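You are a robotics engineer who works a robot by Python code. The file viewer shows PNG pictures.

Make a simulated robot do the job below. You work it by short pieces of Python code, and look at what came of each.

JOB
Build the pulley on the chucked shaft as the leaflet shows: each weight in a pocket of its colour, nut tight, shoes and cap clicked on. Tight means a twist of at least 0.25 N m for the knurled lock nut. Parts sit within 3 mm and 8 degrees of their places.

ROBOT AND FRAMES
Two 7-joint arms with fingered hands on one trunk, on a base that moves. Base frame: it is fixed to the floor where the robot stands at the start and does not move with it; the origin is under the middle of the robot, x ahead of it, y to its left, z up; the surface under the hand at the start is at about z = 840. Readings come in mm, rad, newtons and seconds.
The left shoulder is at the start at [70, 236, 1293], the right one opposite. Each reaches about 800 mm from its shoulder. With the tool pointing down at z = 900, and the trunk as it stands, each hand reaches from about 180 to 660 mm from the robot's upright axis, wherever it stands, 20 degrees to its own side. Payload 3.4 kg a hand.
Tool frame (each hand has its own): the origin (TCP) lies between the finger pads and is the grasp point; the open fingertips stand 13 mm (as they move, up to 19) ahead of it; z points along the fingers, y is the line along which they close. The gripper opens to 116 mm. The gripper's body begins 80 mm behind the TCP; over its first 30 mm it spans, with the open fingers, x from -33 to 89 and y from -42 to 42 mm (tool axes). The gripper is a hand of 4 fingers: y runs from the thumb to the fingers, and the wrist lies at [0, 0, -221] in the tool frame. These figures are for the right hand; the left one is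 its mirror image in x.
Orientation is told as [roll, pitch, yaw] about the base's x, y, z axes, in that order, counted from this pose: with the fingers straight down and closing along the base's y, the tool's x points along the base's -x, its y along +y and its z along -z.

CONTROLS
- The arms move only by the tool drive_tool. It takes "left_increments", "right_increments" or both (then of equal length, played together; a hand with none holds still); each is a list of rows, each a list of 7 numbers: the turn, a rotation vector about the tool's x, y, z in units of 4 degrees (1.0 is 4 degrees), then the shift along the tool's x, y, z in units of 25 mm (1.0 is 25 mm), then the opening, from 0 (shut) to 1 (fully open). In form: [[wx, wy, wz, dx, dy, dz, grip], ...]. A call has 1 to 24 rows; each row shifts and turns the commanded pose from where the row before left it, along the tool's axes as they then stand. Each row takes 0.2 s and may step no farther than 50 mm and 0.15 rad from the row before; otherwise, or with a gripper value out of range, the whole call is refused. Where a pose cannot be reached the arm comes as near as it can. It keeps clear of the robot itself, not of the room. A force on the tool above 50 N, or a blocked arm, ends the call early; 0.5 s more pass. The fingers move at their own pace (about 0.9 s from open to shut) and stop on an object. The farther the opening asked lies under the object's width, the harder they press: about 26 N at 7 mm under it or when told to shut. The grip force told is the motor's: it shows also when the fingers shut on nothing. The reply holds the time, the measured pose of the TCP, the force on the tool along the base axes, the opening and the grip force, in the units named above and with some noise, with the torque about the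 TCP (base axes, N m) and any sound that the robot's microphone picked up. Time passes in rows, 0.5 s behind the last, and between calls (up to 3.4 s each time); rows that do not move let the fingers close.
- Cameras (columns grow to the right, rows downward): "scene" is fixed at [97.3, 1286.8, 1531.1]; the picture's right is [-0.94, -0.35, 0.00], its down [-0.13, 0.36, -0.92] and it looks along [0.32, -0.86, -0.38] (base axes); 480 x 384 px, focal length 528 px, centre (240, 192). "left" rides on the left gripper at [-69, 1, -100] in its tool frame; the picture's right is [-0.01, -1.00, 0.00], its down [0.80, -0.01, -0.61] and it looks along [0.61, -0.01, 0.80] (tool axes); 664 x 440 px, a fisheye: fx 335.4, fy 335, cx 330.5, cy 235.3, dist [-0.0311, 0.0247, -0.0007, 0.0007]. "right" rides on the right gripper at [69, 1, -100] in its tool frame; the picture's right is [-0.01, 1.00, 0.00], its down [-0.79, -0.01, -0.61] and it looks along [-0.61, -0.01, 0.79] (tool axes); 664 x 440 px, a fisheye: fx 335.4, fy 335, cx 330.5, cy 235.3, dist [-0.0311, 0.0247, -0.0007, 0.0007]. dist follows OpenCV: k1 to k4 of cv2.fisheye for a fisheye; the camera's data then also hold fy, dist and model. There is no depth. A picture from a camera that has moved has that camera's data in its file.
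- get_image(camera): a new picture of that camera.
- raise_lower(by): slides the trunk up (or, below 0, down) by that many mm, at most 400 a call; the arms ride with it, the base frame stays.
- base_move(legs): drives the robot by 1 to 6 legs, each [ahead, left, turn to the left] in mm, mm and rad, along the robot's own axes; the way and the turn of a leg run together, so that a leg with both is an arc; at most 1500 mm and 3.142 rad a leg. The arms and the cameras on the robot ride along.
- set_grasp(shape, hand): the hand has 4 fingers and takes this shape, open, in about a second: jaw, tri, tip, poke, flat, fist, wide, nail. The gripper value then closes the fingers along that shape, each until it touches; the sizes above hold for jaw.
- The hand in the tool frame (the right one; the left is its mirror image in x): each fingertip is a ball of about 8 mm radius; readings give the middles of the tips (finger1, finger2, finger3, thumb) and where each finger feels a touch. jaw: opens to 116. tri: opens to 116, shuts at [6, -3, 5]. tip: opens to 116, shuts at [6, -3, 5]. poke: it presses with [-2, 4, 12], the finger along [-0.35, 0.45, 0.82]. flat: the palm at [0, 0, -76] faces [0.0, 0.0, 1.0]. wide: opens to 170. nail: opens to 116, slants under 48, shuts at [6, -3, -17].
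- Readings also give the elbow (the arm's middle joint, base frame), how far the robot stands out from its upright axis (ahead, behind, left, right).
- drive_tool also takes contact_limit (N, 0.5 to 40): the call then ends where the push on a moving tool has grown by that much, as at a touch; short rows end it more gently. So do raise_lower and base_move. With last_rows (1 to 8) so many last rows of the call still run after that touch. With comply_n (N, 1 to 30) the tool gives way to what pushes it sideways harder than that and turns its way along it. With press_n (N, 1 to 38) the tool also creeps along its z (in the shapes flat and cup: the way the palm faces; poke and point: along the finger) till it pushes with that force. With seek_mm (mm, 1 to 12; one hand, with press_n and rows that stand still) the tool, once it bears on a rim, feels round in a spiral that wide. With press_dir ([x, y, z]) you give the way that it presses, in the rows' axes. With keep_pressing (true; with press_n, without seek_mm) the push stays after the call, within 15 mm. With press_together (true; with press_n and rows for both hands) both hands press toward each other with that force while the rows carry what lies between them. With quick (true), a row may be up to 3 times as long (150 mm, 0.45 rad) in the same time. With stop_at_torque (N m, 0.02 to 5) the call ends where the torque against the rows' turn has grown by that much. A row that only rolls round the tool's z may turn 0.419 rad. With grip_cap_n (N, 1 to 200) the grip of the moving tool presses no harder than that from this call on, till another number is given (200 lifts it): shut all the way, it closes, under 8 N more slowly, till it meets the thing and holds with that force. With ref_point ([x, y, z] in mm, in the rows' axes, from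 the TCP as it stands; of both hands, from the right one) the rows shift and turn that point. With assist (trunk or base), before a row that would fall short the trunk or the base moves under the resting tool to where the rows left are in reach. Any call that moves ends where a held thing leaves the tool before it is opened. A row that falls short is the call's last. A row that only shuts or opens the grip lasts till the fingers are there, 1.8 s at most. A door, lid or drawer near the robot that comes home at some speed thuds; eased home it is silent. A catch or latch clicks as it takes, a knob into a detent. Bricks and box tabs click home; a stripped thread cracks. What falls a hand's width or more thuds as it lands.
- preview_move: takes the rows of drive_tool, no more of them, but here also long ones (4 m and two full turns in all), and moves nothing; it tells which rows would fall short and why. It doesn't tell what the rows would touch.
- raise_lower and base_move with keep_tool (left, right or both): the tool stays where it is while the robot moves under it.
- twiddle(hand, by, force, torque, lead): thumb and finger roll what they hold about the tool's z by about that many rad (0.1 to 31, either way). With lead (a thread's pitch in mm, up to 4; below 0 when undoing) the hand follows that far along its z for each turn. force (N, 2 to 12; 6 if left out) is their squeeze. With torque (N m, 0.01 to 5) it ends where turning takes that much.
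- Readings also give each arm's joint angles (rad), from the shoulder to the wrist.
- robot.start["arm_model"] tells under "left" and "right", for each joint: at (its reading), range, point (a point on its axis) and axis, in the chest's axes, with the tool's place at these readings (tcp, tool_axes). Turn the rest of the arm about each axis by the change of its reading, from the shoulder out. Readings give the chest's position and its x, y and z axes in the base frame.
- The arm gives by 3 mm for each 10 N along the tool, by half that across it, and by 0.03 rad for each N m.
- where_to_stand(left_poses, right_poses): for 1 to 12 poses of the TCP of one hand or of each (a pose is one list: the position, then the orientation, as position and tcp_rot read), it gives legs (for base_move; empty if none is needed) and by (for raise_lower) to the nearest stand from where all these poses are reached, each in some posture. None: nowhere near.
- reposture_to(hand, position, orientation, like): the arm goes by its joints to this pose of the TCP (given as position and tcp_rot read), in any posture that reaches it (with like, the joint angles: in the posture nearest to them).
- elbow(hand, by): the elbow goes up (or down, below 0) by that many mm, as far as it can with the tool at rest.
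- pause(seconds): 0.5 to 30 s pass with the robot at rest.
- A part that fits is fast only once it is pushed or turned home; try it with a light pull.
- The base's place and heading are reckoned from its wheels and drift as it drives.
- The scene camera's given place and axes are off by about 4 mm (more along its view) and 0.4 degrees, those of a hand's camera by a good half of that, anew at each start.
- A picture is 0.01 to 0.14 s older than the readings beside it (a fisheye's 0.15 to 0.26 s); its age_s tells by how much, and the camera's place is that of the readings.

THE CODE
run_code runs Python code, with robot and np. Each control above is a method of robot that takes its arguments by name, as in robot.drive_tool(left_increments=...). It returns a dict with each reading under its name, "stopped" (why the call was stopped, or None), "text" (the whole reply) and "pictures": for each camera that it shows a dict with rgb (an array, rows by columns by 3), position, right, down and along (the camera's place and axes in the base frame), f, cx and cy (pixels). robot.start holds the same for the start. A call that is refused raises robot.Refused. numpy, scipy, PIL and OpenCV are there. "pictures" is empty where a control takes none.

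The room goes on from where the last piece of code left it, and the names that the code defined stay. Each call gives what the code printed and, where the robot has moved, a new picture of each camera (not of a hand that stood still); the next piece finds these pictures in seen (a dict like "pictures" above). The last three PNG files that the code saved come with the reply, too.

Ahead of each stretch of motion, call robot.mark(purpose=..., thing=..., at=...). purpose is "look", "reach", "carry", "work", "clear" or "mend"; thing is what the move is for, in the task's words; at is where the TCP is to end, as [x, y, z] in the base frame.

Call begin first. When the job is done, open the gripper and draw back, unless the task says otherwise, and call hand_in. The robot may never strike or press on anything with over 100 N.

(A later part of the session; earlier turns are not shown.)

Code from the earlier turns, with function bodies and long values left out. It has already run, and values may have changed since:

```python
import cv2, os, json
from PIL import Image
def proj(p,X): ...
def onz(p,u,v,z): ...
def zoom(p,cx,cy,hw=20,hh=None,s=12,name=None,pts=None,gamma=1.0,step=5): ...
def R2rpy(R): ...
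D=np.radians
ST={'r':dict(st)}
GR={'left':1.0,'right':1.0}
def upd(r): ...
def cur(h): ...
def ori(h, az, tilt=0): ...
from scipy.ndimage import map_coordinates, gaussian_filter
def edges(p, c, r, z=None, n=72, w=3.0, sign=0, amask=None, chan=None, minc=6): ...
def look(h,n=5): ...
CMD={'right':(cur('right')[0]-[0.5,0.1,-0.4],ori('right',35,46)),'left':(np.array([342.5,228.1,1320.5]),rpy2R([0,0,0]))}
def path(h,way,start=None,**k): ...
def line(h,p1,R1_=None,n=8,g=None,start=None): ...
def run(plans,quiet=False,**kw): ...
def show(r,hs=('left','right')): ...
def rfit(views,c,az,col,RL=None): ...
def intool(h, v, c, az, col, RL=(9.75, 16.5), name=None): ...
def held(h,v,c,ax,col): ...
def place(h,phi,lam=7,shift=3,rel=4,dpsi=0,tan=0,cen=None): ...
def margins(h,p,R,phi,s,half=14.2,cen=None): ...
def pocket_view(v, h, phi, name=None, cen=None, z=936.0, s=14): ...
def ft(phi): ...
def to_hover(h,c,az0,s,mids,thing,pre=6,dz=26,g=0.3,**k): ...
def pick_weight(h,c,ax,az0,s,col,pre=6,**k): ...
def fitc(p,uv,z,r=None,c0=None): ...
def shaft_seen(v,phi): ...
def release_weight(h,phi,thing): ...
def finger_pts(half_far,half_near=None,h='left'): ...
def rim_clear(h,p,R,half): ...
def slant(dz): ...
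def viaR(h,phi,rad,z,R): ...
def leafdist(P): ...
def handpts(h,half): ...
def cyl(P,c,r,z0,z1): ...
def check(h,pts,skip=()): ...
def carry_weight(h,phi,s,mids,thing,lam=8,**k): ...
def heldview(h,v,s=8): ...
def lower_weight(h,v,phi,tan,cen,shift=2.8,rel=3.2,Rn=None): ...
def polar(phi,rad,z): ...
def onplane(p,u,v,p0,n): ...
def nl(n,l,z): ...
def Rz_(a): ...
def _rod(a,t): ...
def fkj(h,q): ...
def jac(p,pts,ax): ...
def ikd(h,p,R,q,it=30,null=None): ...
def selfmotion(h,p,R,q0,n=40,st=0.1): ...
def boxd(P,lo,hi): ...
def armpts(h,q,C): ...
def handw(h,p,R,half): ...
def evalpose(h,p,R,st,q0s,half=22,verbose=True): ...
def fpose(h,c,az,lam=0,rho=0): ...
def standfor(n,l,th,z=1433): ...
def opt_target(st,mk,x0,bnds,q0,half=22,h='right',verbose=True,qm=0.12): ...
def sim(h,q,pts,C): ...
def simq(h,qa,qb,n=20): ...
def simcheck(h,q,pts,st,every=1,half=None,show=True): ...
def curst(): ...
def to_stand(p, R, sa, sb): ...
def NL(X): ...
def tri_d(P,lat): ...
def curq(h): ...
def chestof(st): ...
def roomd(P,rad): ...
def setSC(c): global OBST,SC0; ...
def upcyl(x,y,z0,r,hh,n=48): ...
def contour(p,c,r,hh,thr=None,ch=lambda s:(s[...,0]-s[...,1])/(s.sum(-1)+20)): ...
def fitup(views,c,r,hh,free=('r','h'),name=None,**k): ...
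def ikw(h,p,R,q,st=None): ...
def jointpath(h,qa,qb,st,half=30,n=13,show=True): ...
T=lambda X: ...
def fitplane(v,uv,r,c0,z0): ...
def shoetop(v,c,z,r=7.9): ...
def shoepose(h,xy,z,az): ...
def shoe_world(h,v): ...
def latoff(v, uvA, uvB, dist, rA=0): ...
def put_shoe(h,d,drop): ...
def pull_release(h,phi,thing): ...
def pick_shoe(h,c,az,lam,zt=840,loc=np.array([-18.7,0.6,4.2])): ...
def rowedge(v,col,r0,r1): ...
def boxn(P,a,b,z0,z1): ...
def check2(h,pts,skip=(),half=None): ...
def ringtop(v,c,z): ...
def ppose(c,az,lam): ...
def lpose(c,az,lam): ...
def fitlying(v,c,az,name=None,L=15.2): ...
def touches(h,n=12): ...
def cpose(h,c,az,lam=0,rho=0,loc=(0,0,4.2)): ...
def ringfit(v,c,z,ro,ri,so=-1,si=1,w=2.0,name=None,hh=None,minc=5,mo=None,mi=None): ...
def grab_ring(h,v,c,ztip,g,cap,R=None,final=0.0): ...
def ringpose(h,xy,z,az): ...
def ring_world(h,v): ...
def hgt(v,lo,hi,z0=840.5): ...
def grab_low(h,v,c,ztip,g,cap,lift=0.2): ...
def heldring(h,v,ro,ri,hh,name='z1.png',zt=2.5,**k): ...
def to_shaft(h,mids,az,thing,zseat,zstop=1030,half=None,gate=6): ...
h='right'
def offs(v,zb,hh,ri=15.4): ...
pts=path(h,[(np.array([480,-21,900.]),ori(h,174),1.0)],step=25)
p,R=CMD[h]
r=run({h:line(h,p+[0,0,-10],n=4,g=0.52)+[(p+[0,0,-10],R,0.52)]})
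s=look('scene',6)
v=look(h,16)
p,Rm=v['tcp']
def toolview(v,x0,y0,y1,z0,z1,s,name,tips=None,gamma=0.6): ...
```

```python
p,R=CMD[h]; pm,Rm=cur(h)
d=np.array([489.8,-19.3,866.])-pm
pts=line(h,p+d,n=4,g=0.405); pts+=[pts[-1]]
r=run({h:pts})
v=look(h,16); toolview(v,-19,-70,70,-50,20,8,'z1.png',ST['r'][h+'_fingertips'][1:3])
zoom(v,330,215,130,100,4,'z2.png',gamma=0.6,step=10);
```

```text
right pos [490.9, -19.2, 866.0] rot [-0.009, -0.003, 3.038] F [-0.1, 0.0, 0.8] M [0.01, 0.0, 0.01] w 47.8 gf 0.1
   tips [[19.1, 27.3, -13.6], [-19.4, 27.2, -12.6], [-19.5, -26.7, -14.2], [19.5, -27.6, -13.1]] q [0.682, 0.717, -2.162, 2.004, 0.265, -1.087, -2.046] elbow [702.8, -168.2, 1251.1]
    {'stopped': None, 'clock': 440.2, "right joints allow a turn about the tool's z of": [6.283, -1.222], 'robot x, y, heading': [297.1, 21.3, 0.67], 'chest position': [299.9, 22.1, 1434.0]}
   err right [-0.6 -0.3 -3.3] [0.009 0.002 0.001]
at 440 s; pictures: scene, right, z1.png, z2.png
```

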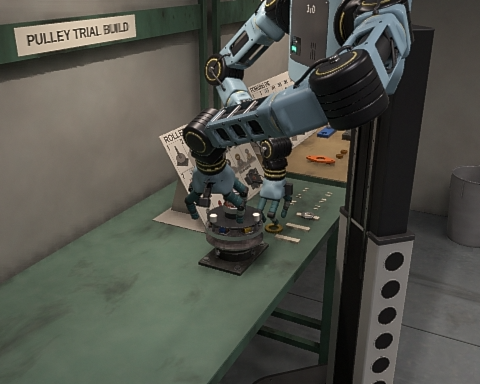

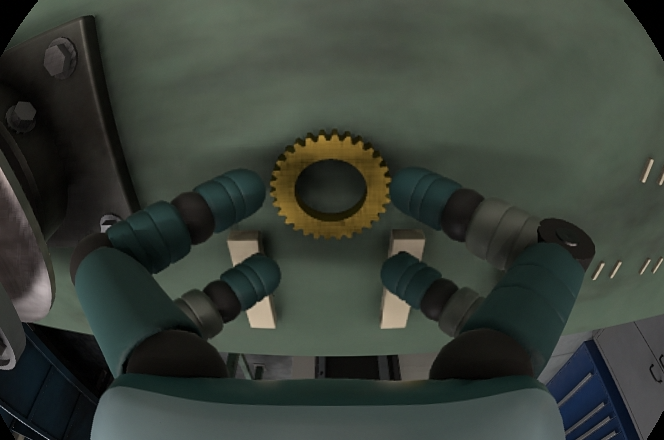

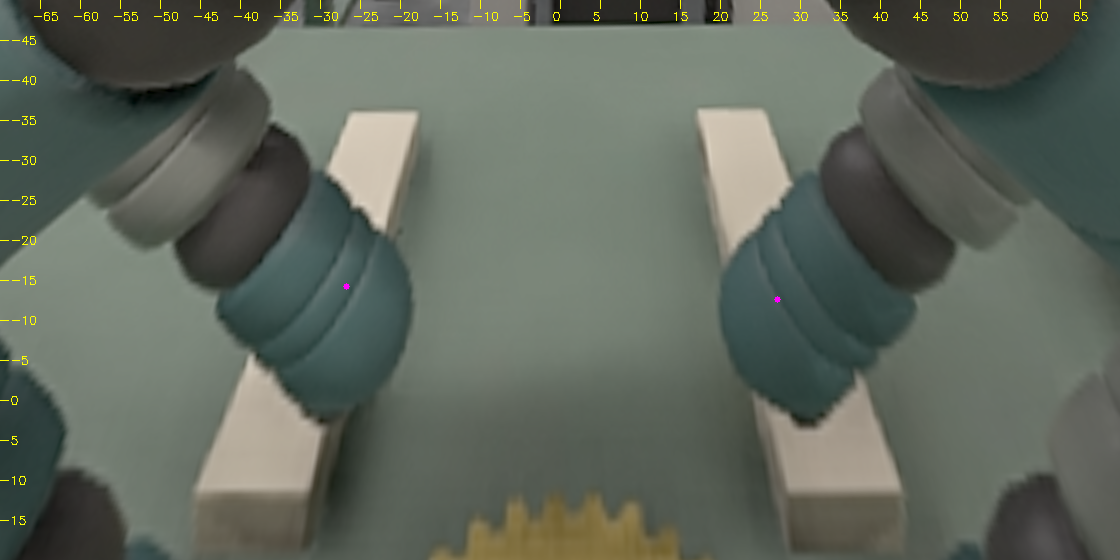

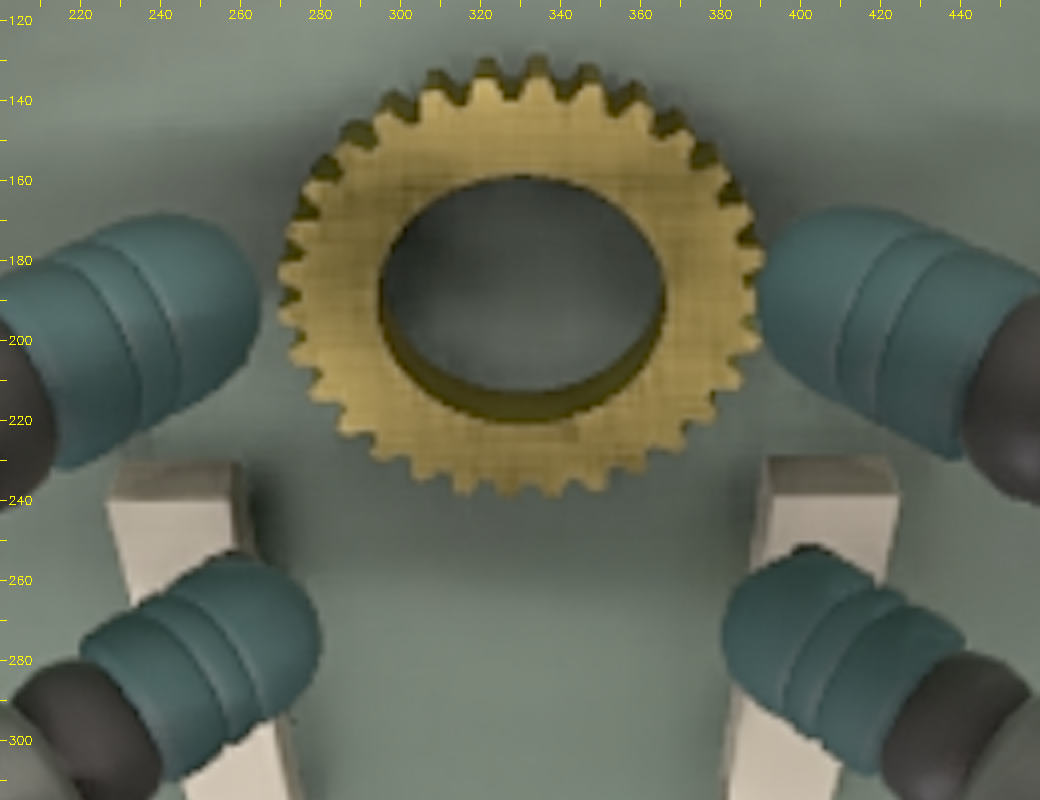

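```python
for z in (844,845.5):
    c0=onz(v,331,189,z); uv=edges(v,c0,15.3,w=1.5,chan=(1,0,-1),sign=1,minc=3,amask=lambda a:(a<85 or a>265)); f=fitc(v,uv,z,None,c0[:2]); print(z,f)
    if z==844: cw=f[0][:2]
p,R=CMD[h]; pm,Rm=cur(h)
d=np.array([cw[0],cw[1],849.0])-(pm+Rm@np.array([0,0.4,-11.5])); print(d)
pts=line(h,p+d+[0,0,8],n=3,g=0.44); pts+=[(*x[:2],0.44) for x in line(h,p+d+[0,0,-3.5],n=6,start=pts[-1][:2])]
r=run({h:pts},contact_limit=2.5)
v=look(h,10); zoom(v,330,235,130,100,4,'z2.png',gamma=0.6,step=10);
```

```text
844 (array([489.79, -19.81,  15.45]), np.float64(0.04), 36)
845.5 (array([490.61, -19.9 ,  15.29]), np.float64(0.03), 35)
[ -1.09223902  -0.10565044 -28.49588257]
right pos [488.9, -19.6, 842.0] rot [-0.004, -0.007, 3.04] F [-0.1, -0.5, 1.0] M [0.0, 0.0, 0.01] w 51.4 gf 0.1
   tips [[19.5, 31.2, -12.0], [-19.1, 30.6, -11.5], [-19.6, -30.7, -12.0], [18.2, -30.9, -11.0]] q [0.646, 0.674, -2.161, 1.901, 0.258, -1.033, -2.04] elbow [692.9, -162.8, 1240.3]
    {'stopped': "stopped in row 8 (right hand): the force on the tool changed by as much as was asked; the commanded pose now lies on the row's line, as far along as the tool got", 'clock': 442.4, 'right_touch': [None, [-23.4, 31.2, -5.9], None, None], "right joints allow a turn about the tool's z of": [6.283, -1.222], 'robot x, y, heading': [297.1, 21.3, 0.67], 'chest position': [300.0, 22.2, 1434.0]}
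   err right [-1.5 -0.6  0. ] [0.005 0.007 0.003]
at 442 s; pictures: scene, right, z2.png
```

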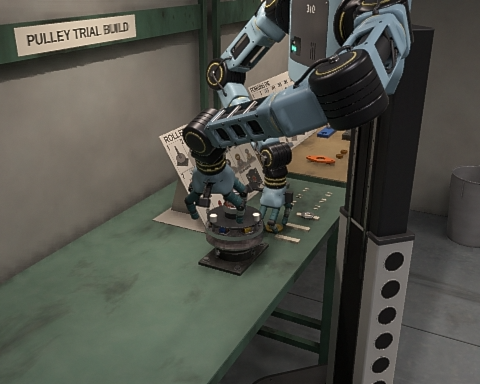

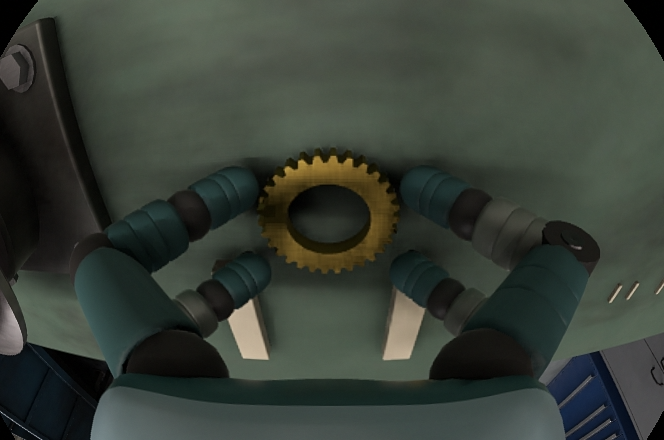

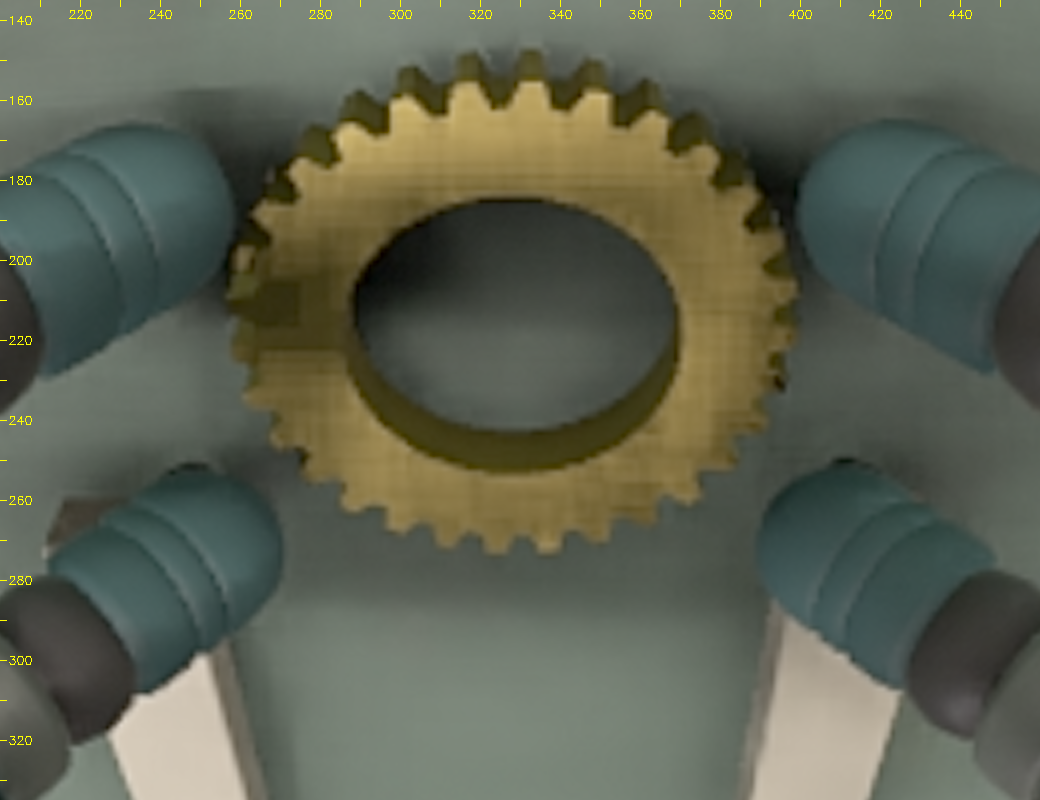

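```python
p,R=CMD[h]
R2=ori(h,135)
p1=p+[1.0,-0.2,3]
pts=[(p+[0.5,0,2.5],R,0.44)]+[(*x[:2],0.44) for x in line(h,p1,R2,n=4,start=(p+[0.5,0,2.5],R))]
r=run({h:pts},contact_limit=4,quiet=True); print(r['stopped'],cur(h)[0])
if not r['stopped']:
    pts=[(*x[:2],0.44) for x in line(h,p1+[0,0,-10],n=6)]
    r=run({h:pts},contact_limit=2.5)
v=look(h,10); zoom(v,330,235,130,100,4,'z2.png',gamma=0.6,step=10);
```

```text
stopped in row 4 (right hand): the force on the tool changed by as much as was asked; the commanded pose now lies on the row's line, as far along as the tool got [492.1 -19.7 844.7]
at 444 s; pictures: scene, right, z2.png
```

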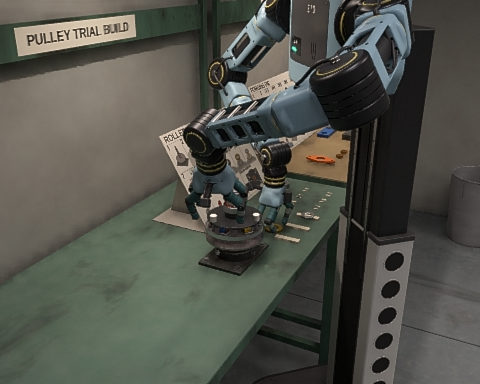

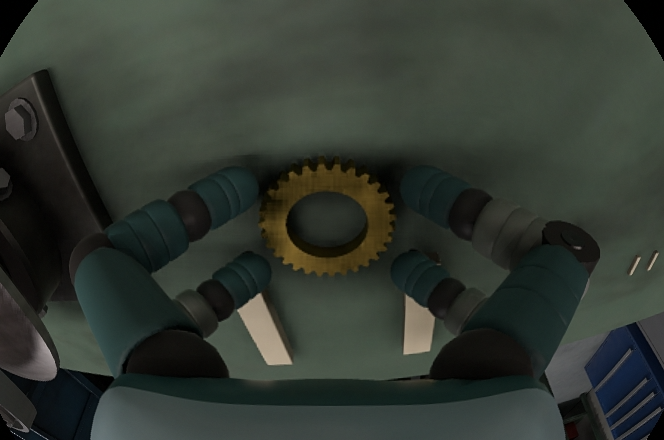

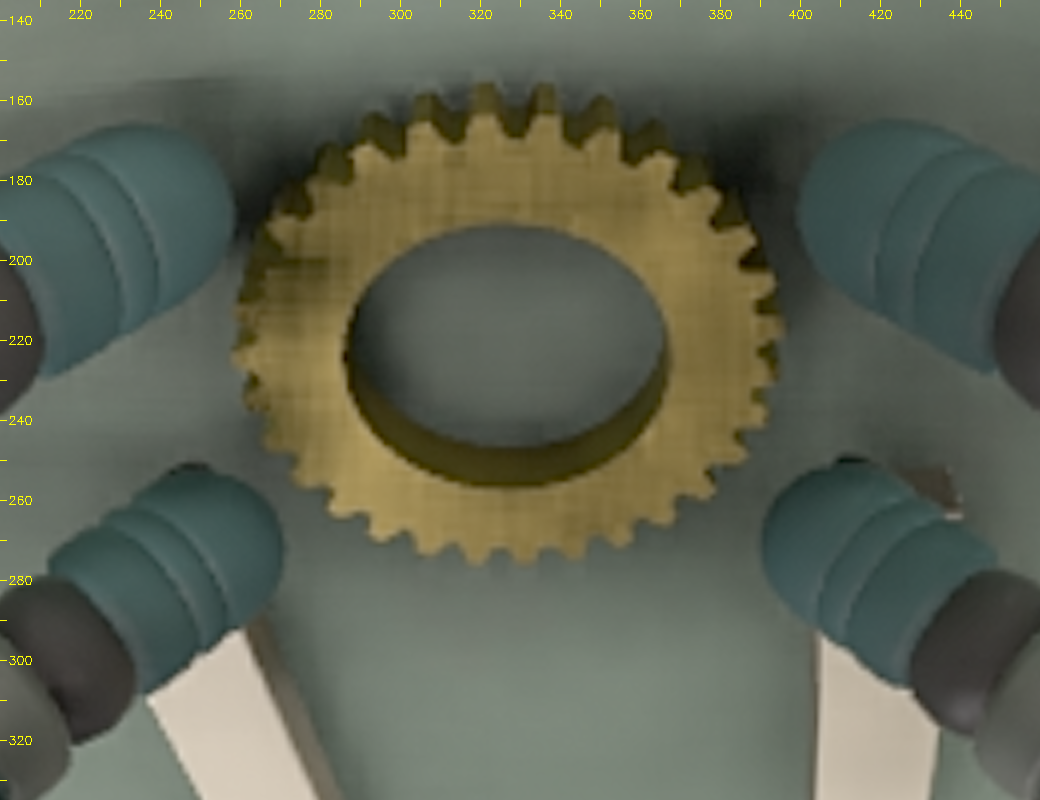

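```python
show(r,('right',)); print(r['text'][:600]); print(CMD[h][0], R2rpy(CMD[h][1]))
```

```text
right pos [492.1, -19.7, 844.7] rot [-0.002, 0.0, 2.937] F [1.7, -1.7, -0.6] M [-0.01, 0.01, 0.12] w 51.4 gf 0.0
   tips [[19.5, 31.2, -12.0], [-19.2, 31.3, -11.6], [-19.6, -30.7, -12.0], [18.2, -30.9, -11.0]] q [0.625, 0.695, -2.126, 1.909, 0.257, -1.047, -1.97] elbow [690.7, -169.4, 1238.5]
    {'stopped': "stopped in row 4 (right hand): the force on the tool changed by as much as was asked; the commanded pose now lies on the row's line, as far along as the tool got", 'clock': 443.6, 'right_touch': [None, [-22.9, 34.0, -4.2], None, None], "right joints allow a turn about the tool's z of": [6.283, -1.396], 'robot x, y, heading': [297.0, 21.4, 0.67], 'chest position': [300.9, 23.5, 1432.4]}
clock: 443.6
left_position: [501.7, 338.9, 1053.7]
left_tcp_rot: [-0.004, 0.438, 1.757]
left_wrist_force: [-0.4, 0.6, 0.9]
left_moment: [0.01, -0.03, 0.01]
left_width: 81.4
left_grasp_force: 0.1
left_shape: jaw
left_fingertips: [[-18.9, 48.9, 5.1], [18.6, 49.1, 5.2], [19.1, -48.0, 4.0], [-18.6, -47.8, 4.9]]
left_joint angles: [1.253, 0.941, -1.78, 1.941, -1.508, 0.997, 0.407]
left_elbow: [215.7, 515.5, 1370.3]
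right_position: [492.1, -19.7, 844.7]
right_tcp_rot: [-0.002, 0.0, 2.937]
right_wrist_force: [1.7, -1.7, -0.6]
right_moment: [-0.01, 0.01, 0.12]
right_width: 51.4
right_grasp_force: 0.0

[491.40776098 -19.20565044 845.        ] [0.         0.         2.35619449]
at 444 s; pictures: none, as the robot has not moved
```

```python
pm,Rm=cur(h); CMD[h]=(pm.copy(),ori(h,np.degrees(2.937)-0.1))
p,R=CMD[h]; p1=p+[-1.3,-0.2,7]
pts=[(p+[0.8,0,5],R,0.44),(p+[0,0,7],R,0.44)]+[(*x[:2],0.44) for x in line(h,p1,R2,n=5,start=(p+[0,0,7],R))]
r=run({h:pts},quiet=True); print(r['stopped'],cur(h)[0],r[h+'_tcp_rot'],r[h+'_wrist_force'],r.get(h+'_touch'))
v=look(h,8)
for z in (844,846,848):
    c0=onz(v,330,212,z); uv=edges(v,c0,15.3,w=3,chan=(1,0,-1),sign=1,minc=3,amask=lambda a:(a<45 or a>225)); f=fitc(v,uv,z,None,c0[:2]); print(z,f)
zoom(v,330,235,130,100,4,'z2.png',gamma=0.6,step=10);
```

```text
None [490.  -20.2 851.4] [-0.004, -0.008, 2.363] [-0.7, 0.9, 0.3] None
844 (array([488.62, -19.63,  15.56]), np.float64(0.04), 35)
846 (array([489.55, -20.58,  15.28]), np.float64(0.05), 35)
848 (array([490.49, -21.54,  14.98]), np.float64(0.05), 35)
at 446 s; pictures: scene, right, z2.png
```

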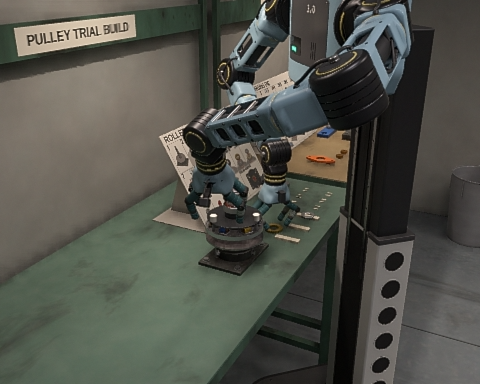

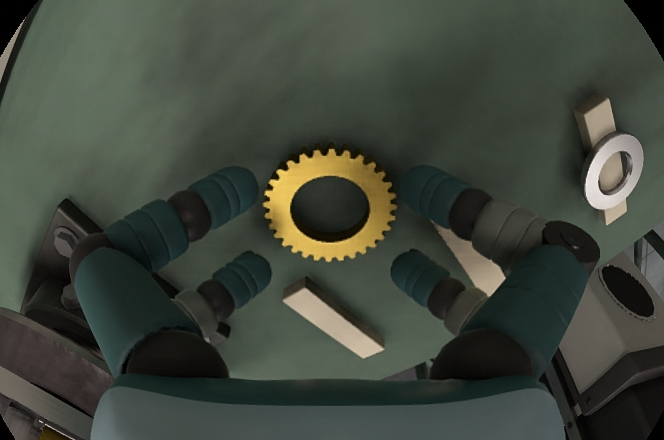

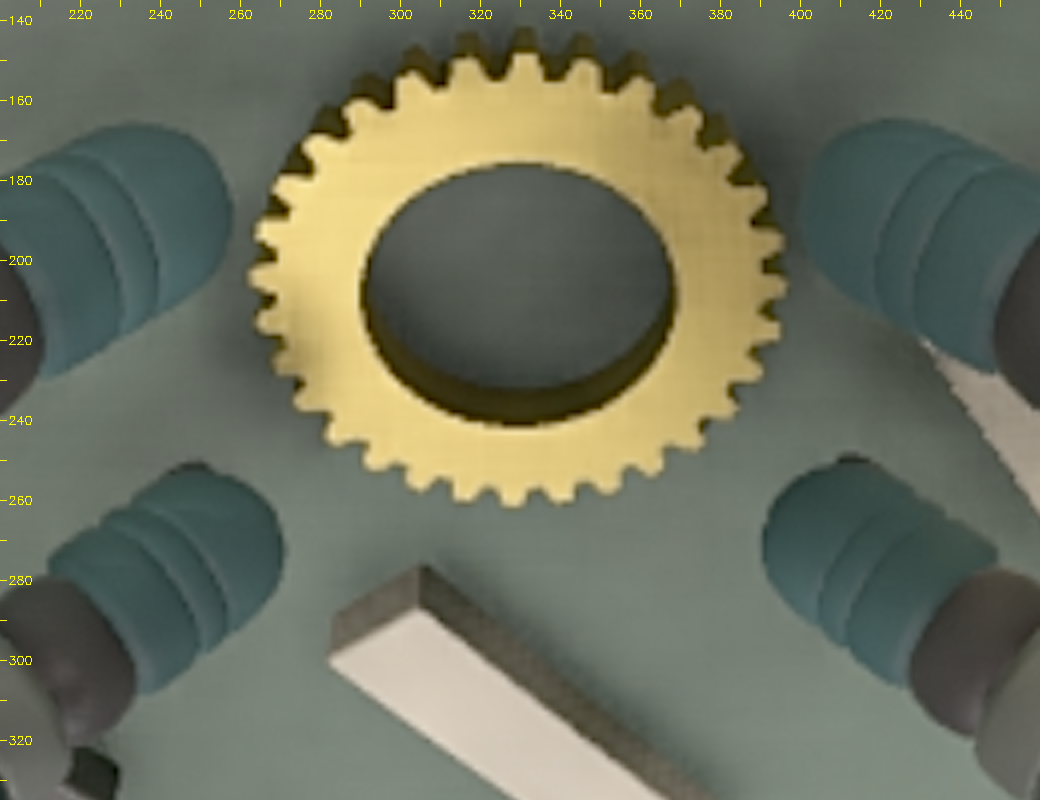

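```python
p,R=CMD[h]
pts=[(*x[:2],0.44) for x in line(h,p+[0,-0.2,-9],n=2)]; pts+=[(*x[:2],0.44) for x in line(h,p+[0,-0.2,-17],n=6,start=pts[-1][:2])]
r=run({h:pts},contact_limit=3)
v=look(h,10); zoom(v,330,235,130,100,4,'z2.png',gamma=0.6,step=10)
for z in (844,846,848):
    c0=onz(v,330,222,z); uv=edges(v,c0,15.3,w=3,chan=(1,0,-1),sign=1,minc=3,amask=lambda a:(a<45 or a>225)); f=fitc(v,uv,z,None,c0[:2]); print(z,f,(v['tcp'][1].T@(np.array([*f[0][:2],z])-v['tcp'][0])).round(2))
```

```text
right pos [489.1, -19.3, 837.5] rot [-0.004, -0.008, 2.363] F [-0.6, -0.8, 2.1] M [-0.03, -0.02, 0.01] w 50.9 gf 0.1
   tips [[19.5, 31.2, -12.0], [-18.9, 31.3, -11.4], [-19.6, -30.7, -12.0], [18.2, -30.9, -11.0]] q [0.464, 0.738, -1.951, 1.883, 0.216, -1.056, -1.515] elbow [670.1, -195.3, 1233.6]
    {'stopped': "stopped in row 8 (right hand): the force on the tool changed by as much as was asked; the commanded pose now lies on the row's line, as far along as the tool got", 'clock': 447.7, 'right_touch': [None, None, None, [21.2, -31.4, -2.1]], "right joints allow a turn about the tool's z of": [6.109, -1.92], 'robot x, y, heading': [297.1, 21.3, 0.67], 'chest position': [300.4, 22.0, 1433.2]}
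   err right [-1.7  0.8  0. ] [0.008 0.003 0.007]
844 (array([488.58, -18.54,  15.57]), np.float64(0.04), 15) [-0.96 -0.2  -6.49]
846 (array([489.71, -19.72,  15.18]), np.float64(0.03), 12) [ 0.66 -0.16 -8.5 ]
848 (array([490.82, -20.92,  14.81]), np.float64(0.03), 10) [  2.28  -0.1  -10.52]
at 448 s; pictures: scene, right, z2.png
```

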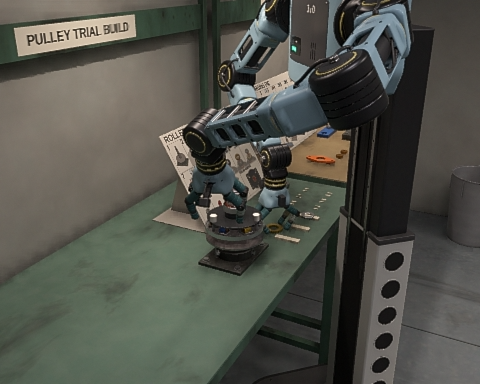

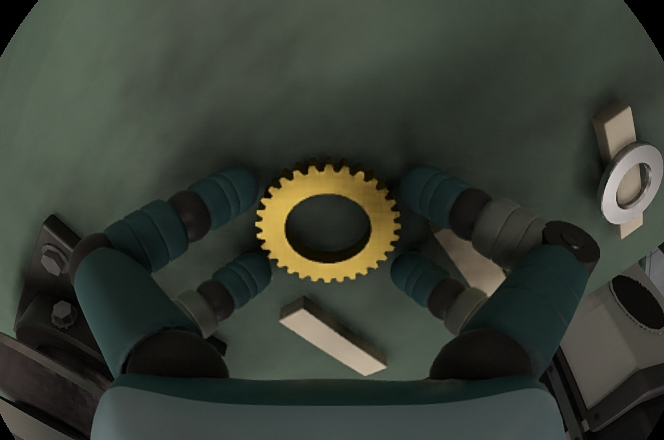

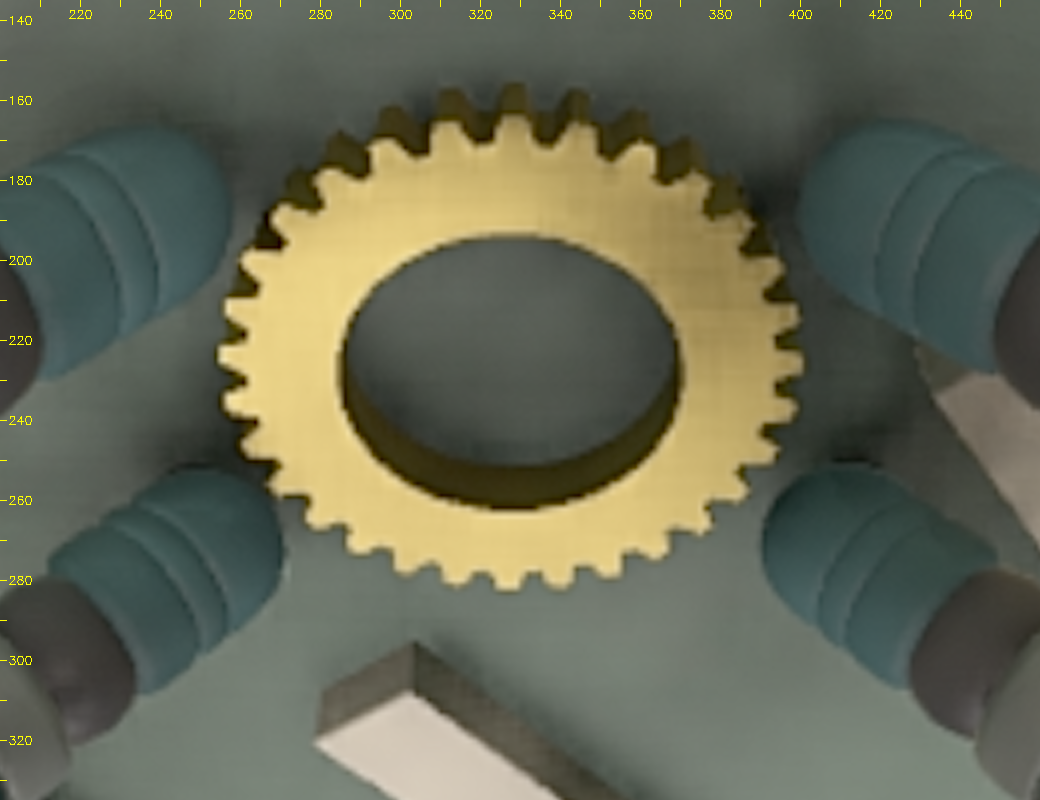

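```python
p,R=CMD[h]
r=run({h:[(p+[0,0,-0.6],R,0.41),(p+[0,0,-1.6],R,0.41),(p+[0,0,-1.6],R,0.41)]},grip_cap_n=5,quiet=True); print(r['stopped'],cur(h)[0],r[h+'_wrist_force'],r[h+'_fingertips'],r.get(h+'_touch'))
r=upd(robot.drive_tool(right_increments=[[0,0,0,0,0,0,0.41]]*4,press_n=3)); print(r['stopped'],cur(h)[0],r[h+'_wrist_force'],r[h+'_fingertips'],r.get(h+'_touch'))
r=upd(robot.drive_tool(right_increments=[[0,0,0,0,0,0,0.0]]*2,press_n=3,grip_cap_n=5)); GR[h]=0.0; show(r,('right',))
v=look(h,10); zoom(v,330,235,130,100,4,'z2.png',gamma=0.6,step=10)
def wheelfit(v,r0=15.3,zt=-9.5,uv0=(329,228)):
    p,Rm=v['tcp']; out=[]
    z=p[2]-zt; c0=onz(v,*uv0,z)
    for it in range(2):
        uv=edges(v,c0,r0,w=2.5,sign=0,minc=3,amask=lambda a:np.cos(D(a)-np.arctan2(-Rm[1,0],-Rm[0,0]))<0.25); f=fitc(v,uv,z,None,c0[:2]); c0=np.array([*f[0][:2],z])
    pc=v['position']; X=pc+(c0-pc)*r0/f[0][2]; print(f,'world',X.round(2),'tool',(Rm.T@(X-p)).round(2)); return X
wheelfit(v);
```

```text
None [489.3 -20.5 835.1] [0.1, -0.5, -0.2] [[19.2, 27.8, -13.7], [-19.1, 28.7, -14.3], [-18.9, -28.0, -14.4], [18.3, -28.0, -14.7]] None
None [489.7 -19.8 835.2] [0.4, 1.5, 6.3] [[19.2, 27.8, -13.7], [-19.1, 28.7, -14.3], [-18.9, -28.0, -14.4], [18.3, -28.0, -14.7]] [[21.5, 27.5, -4.8], [-16.4, 28.3, -4.3], [-14.1, -26.8, -6.0], [20.7, -28.2, -5.1]]
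right pos [488.1, -19.2, 835.0] rot [-0.004, -0.01, 2.363] F [0.8, 0.6, 2.8] M [-0.01, 0.01, 0.02] w 30.8 gf 4.4
   tips [[18.7, 22.4, -16.9], [-18.3, 22.4, -17.3], [-19.5, -24.4, -16.8], [19.0, -23.0, -17.3]] q [0.463, 0.735, -1.95, 1.873, 0.216, -1.047, -1.515] elbow [673.7, -193.8, 1230.4]
    {'stopped': None, 'clock': 451.1, 'left_mean force': [-0.5, 0.15, -0.23], 'right_mean force': [-0.12, -0.05, 1.63], 'right_touch': [[16.2, 19.5, -12.7], [-15.7, 19.6, -10.5], [-15.5, -21.0, -10.7], [15.9, -19.6, -10.6]], "right joints allow a turn about the tool's z of": [6.109, -1.92], 'robot x, y, heading': [297.1, 21.3, 0.67], 'chest position': [300.1, 22.1, 1433.3]}
(array([487.82, -19.5 ,  15.46]), np.float64(0.05), 41) world [488.34 -20.03 845.46] tool [  0.65   0.38 -10.46]
at 451 s; pictures: scene, right, z2.png
```

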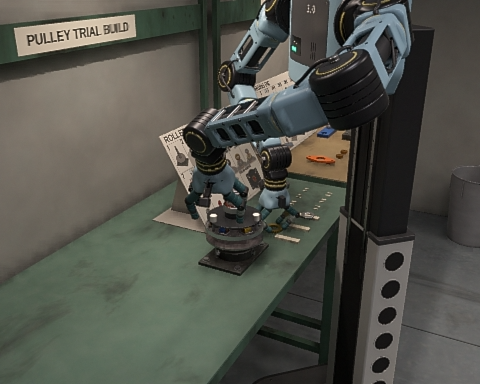

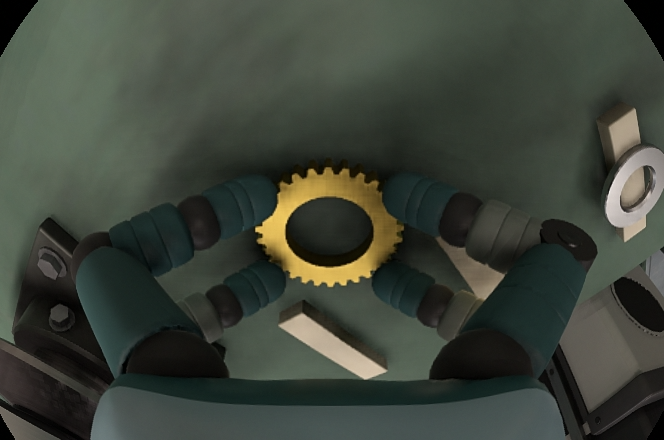

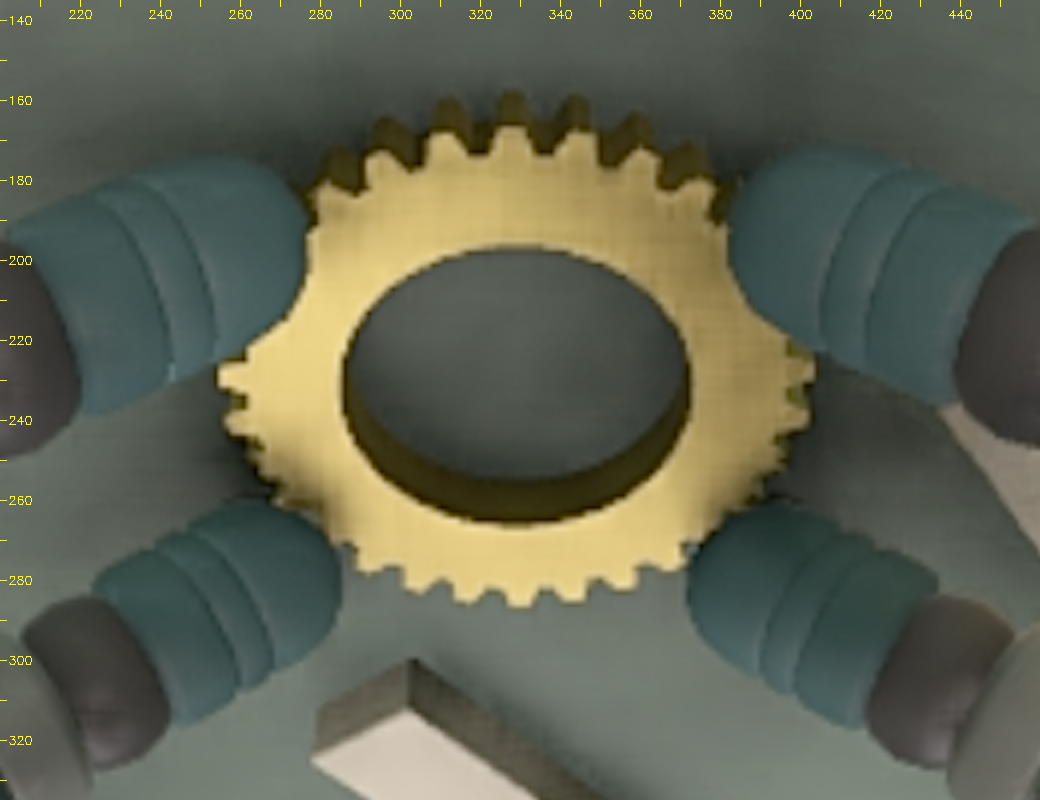

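```python
toolview(v,-19,-70,70,-50,20,8,'z1.png',ST['r'][h+'_fingertips'][1:3])
toolview(v,19,-70,70,-50,20,8,'z3.png',[ST['r'][h+'_fingertips'][0],ST['r'][h+'_fingertips'][3]])
print(robot.start.keys())
```

```text
dict_keys(['stopped', 'text', 'clock', 'left_position', 'left_tcp_rot', 'left_wrist_force', 'left_moment', 'left_width', 'left_grasp_force', 'left_shape', 'left_fingertips', 'left_joint angles', 'left_elbow', 'right_position', 'right_tcp_rot', 'right_wrist_force', 'right_moment', 'right_width', 'right_grasp_force', 'right_shape', 'right_fingertips', 'right_joint angles', 'right_elbow', 'trunk travel left (down, up)', 'robot x, y, heading', 'stands out', 'chest position', 'chest axes', 'pictures', 'arm_model'])
at 451 s; pictures: z1.png, z3.png
```

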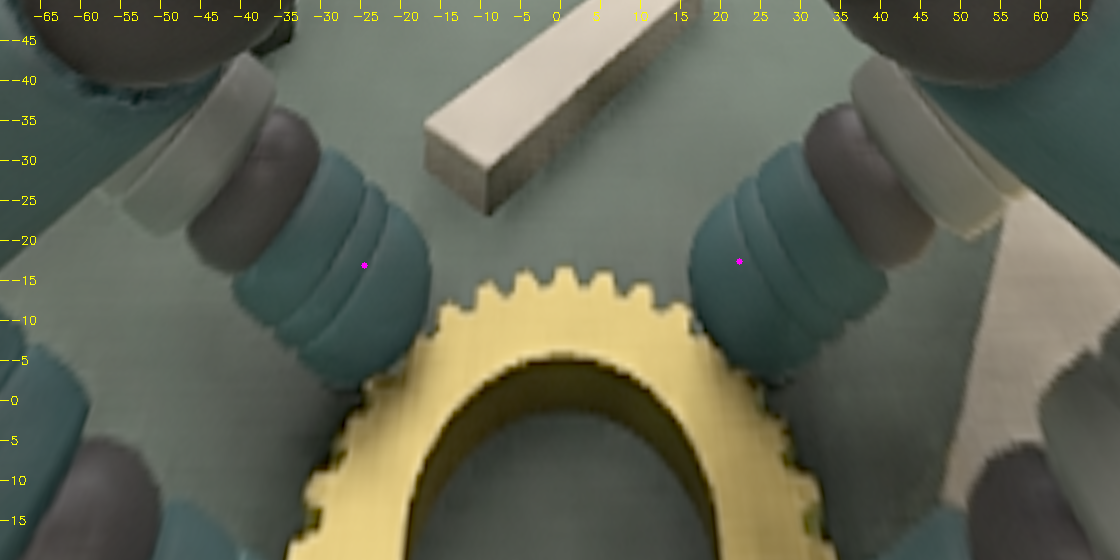

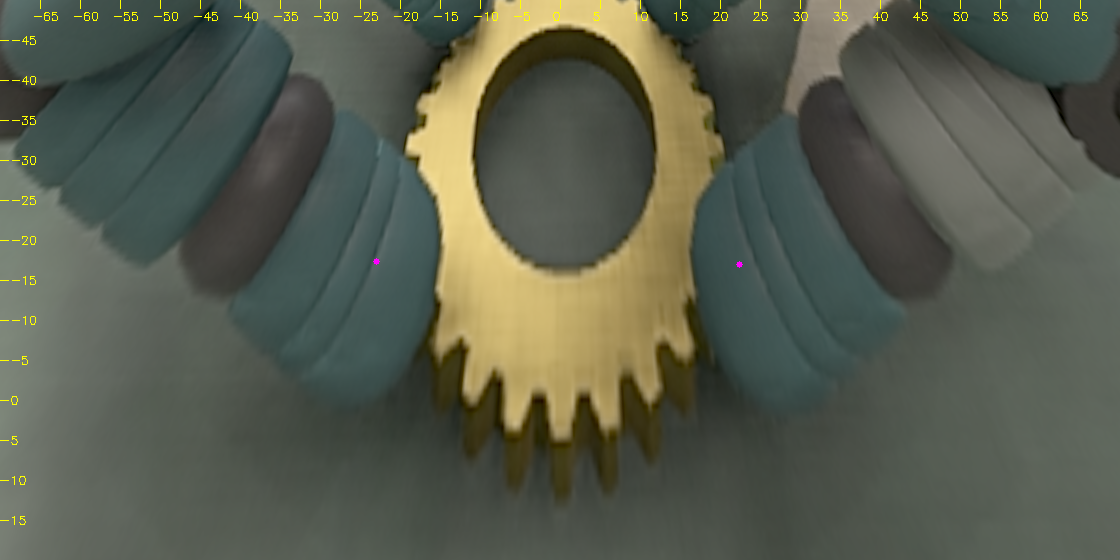

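```python
def rr(rows,**kw):
    r=upd(robot.drive_tool(**{h+'_increments':rows},**kw)); GR[h]=rows[-1][6]
    print(r['clock'],r['stopped'],r[h+'_position'],'F',r[h+'_wrist_force'],r.get(h+'_mean force'),'gf',r[h+'_grasp_force'],'w',r[h+'_width'],'\n    tips',r[h+'_fingertips'],'\n    touch',r.get(h+'_touch'),r.get('heard')); return r
dz=lambda mm,g:[0,0,0,0,0,mm/25,g]
r=rr([dz(-1.2,0.42),dz(0,0.42)],grip_cap_n=3.5)
r=rr([dz(0,0.42)]*4,press_n=2)
r=rr([dz(0.8,0.41),dz(0.7,0.40),dz(0.6,0.39),dz(0.5,0.38),dz(0.3,0.37),dz(0,0.365),dz(0,0.365),dz(0,0.365)])
v=look(h,8); wheelfit(v,zt=-11); toolview(v,-19,-70,70,-50,20,8,'z1.png',ST['r'][h+'_fingertips'][1:3])
```

```text
452.2 None [489.9, -20.1, 837.4] F [0.2, 0.1, 3.6] None gf 0.0 w 48.6 
    tips [[18.9, 29.1, -12.6], [-19.1, 28.9, -12.8], [-19.5, -29.3, -13.7], [19.6, -29.3, -13.3]] 
    touch [[20.8, 27.9, -4.3], None, None, [20.1, -29.2, -3.7]] None
453.4 None [489.8, -19.7, 837.6] F [0.7, -0.1, 2.6] [0.63, 0.32, 2.22] gf 0.1 w 49.0 
    tips [[18.9, 29.1, -12.6], [-19.1, 28.9, -12.8], [-19.2, -30.2, -12.8], [19.6, -29.3, -13.3]] 
    touch [[20.4, 28.6, -3.7], None, None, [22.4, -28.7, -3.7]] None
455.4 None [489.6, -20.4, 834.5] F [0.3, -0.6, 4.1] [-0.04, -0.12, 2.9] gf 0.1 w 40.8 
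    tips [[18.1, 26.9, -16.5], [-18.7, 27.7, -15.8], [-19.1, -27.9, -14.9], [18.8, -27.5, -16.1]] 
    touch [[19.9, 25.6, -8.4], [-13.8, 23.0, -9.9], [-15.3, -24.1, -7.8], None] None
(array([489.02, -20.51,  15.45]), np.float64(0.04), 41) world [489.51 -21.01 846.38] tool [  0.27   0.45 -11.89]
at 455 s; pictures: scene, right, z1.png
```

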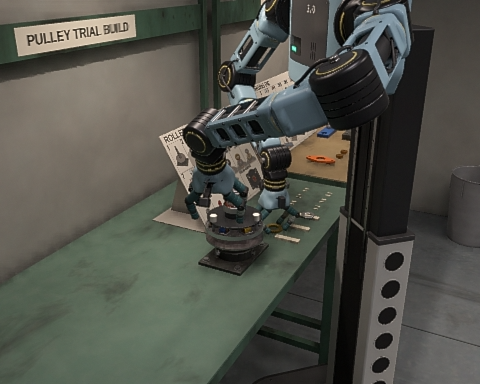

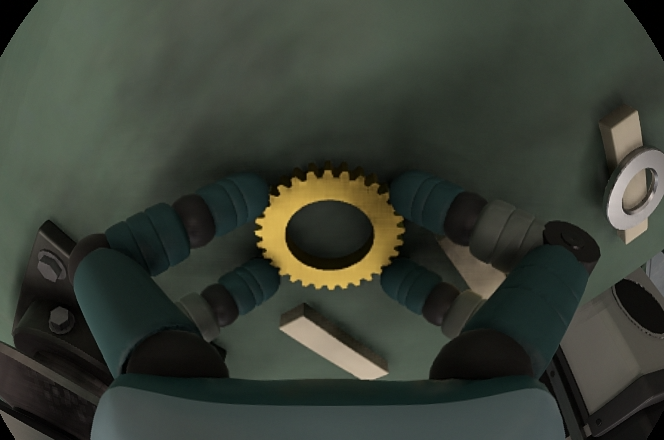

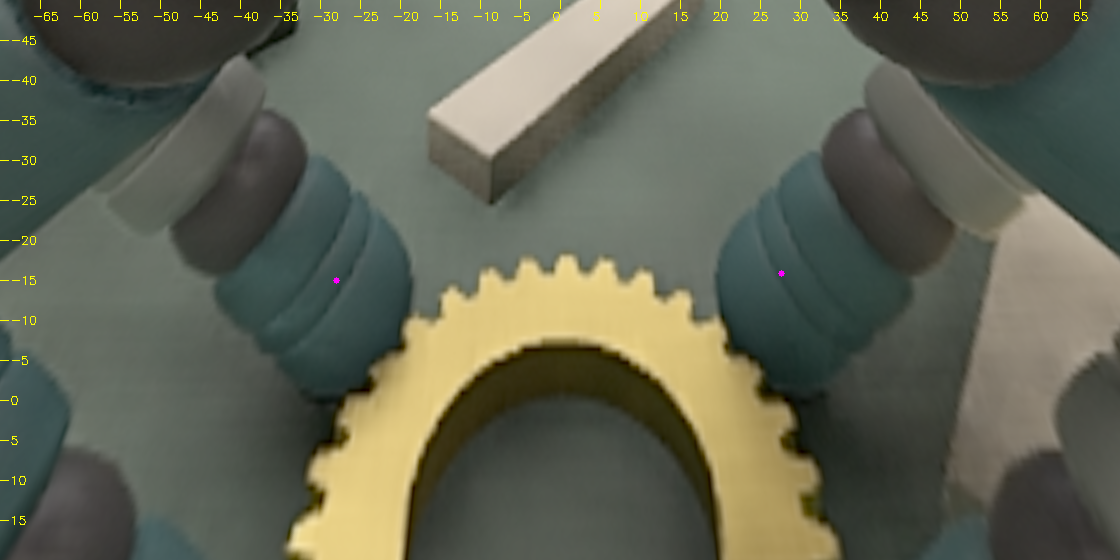

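```python
r=rr([dz(0.6,0.35),dz(0.5,0.335),dz(0.4,0.32),dz(0.2,0.305),dz(0,0.30),dz(0,0.30),dz(0,0.30)],grip_cap_n=4)
v=look(h,8); wheelfit(v,zt=-13); toolview(v,-19,-70,70,-50,20,8,'z1.png',ST['r'][h+'_fingertips'][1:3])
```

```text
457.0 None [489.0, -20.4, 832.3] F [1.4, -1.1, 7.5] [0.82, -0.69, 6.48] gf 3.9 w 38.7 
    tips [[18.9, 24.9, -16.2], [-19.4, 24.7, -15.4], [-19.4, -25.6, -15.5], [18.8, -25.4, -15.2]] 
    touch [[17.8, 22.1, -11.6], [-14.9, 20.4, -13.3], [-15.8, -22.8, -9.7], [16.4, -20.6, -12.3]] None
(array([495.74, -27.05,  14.86]), np.float64(0.51), 26) world [494.47 -25.73 842.66] tool [  7.56  -0.09 -10.42]
at 457 s; pictures: scene, z1.png
```

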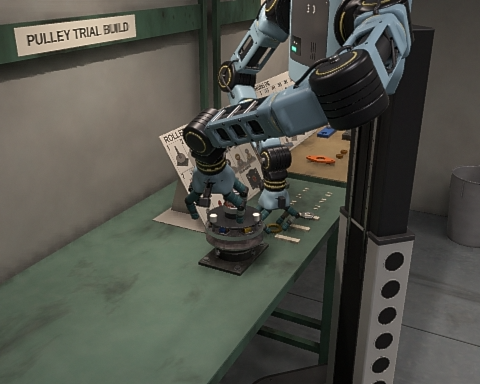

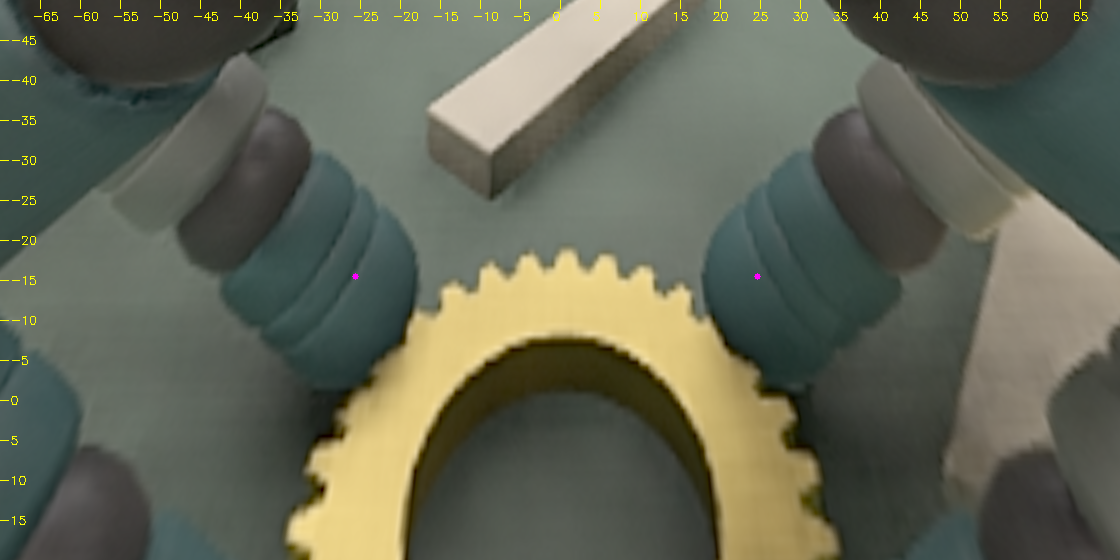

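```python
def track(v):
    im=v.get('f32',v['rgb']).astype(float); c=im[150:310,326:334].mean(1); s=c[:,0]-c[:,2]; g=np.gradient(gaussian_filter(s,0.8))
    def pk(a,b,sg):
        i=a-150+int(np.argmax(sg*g[a-150:b-150])); y0,y1,y2=sg*g[i-1:i+2]; return round(150+i+0.5*(y0-y2)/(y0-2*y1+y2),2)
    return pk(185,215,-1),pk(258,280,1)
print('before',track(v)); wheelfit(v,zt=-12.5,uv0=(330,236))
r=rr([dz(-2.5,0.30),dz(-3.5,0.30)])
v1=look(h,2); print(track(v1))
r=upd(robot.pause(seconds=1.0)); print(r['clock'],r[h+'_mean force'],r[h+'_fingertips'],r.get(h+'_touch'),r[h+'_grasp_force'])
v=look(h,4); print(track(v)); zoom(v,330,235,130,100,4,'z2.png',gamma=0.6,step=10);
```

```text
before (np.float64(200.33), np.float64(270.62))
(array([489.01, -20.9 ,  15.29]), np.float64(0.04), 41) world [488.98 -20.87 844.74] tool [  0.23   0.32 -12.44]
458.1 None [489.8, -19.5, 836.2] F [-0.4, 0.6, 0.6] None gf 1.4 w 29.7 
    tips [[18.8, 24.0, -17.4], [-18.6, 21.6, -17.1], [-18.9, -23.0, -16.8], [19.1, -23.0, -16.3]] 
    touch [[15.2, 21.4, -9.0], [-14.6, 20.5, -9.3], [-13.8, -20.5, -9.1], [14.4, -20.8, -8.9]] None
(np.float64(193.38), np.float64(263.26))
459.1 [0.09, 0.02, 1.08] [[18.8, 24.0, -17.4], [-18.6, 21.6, -17.1], [-18.9, -23.0, -16.8], [19.1, -23.0, -16.3]] [[15.9, 20.8, -8.7], [-14.0, 20.8, -8.4], [-13.6, -20.9, -7.9], [13.6, -21.1, -7.4]] 0.2
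(np.float64(193.18), np.float64(263.12))
at 459 s; pictures: scene, right, z2.png
```

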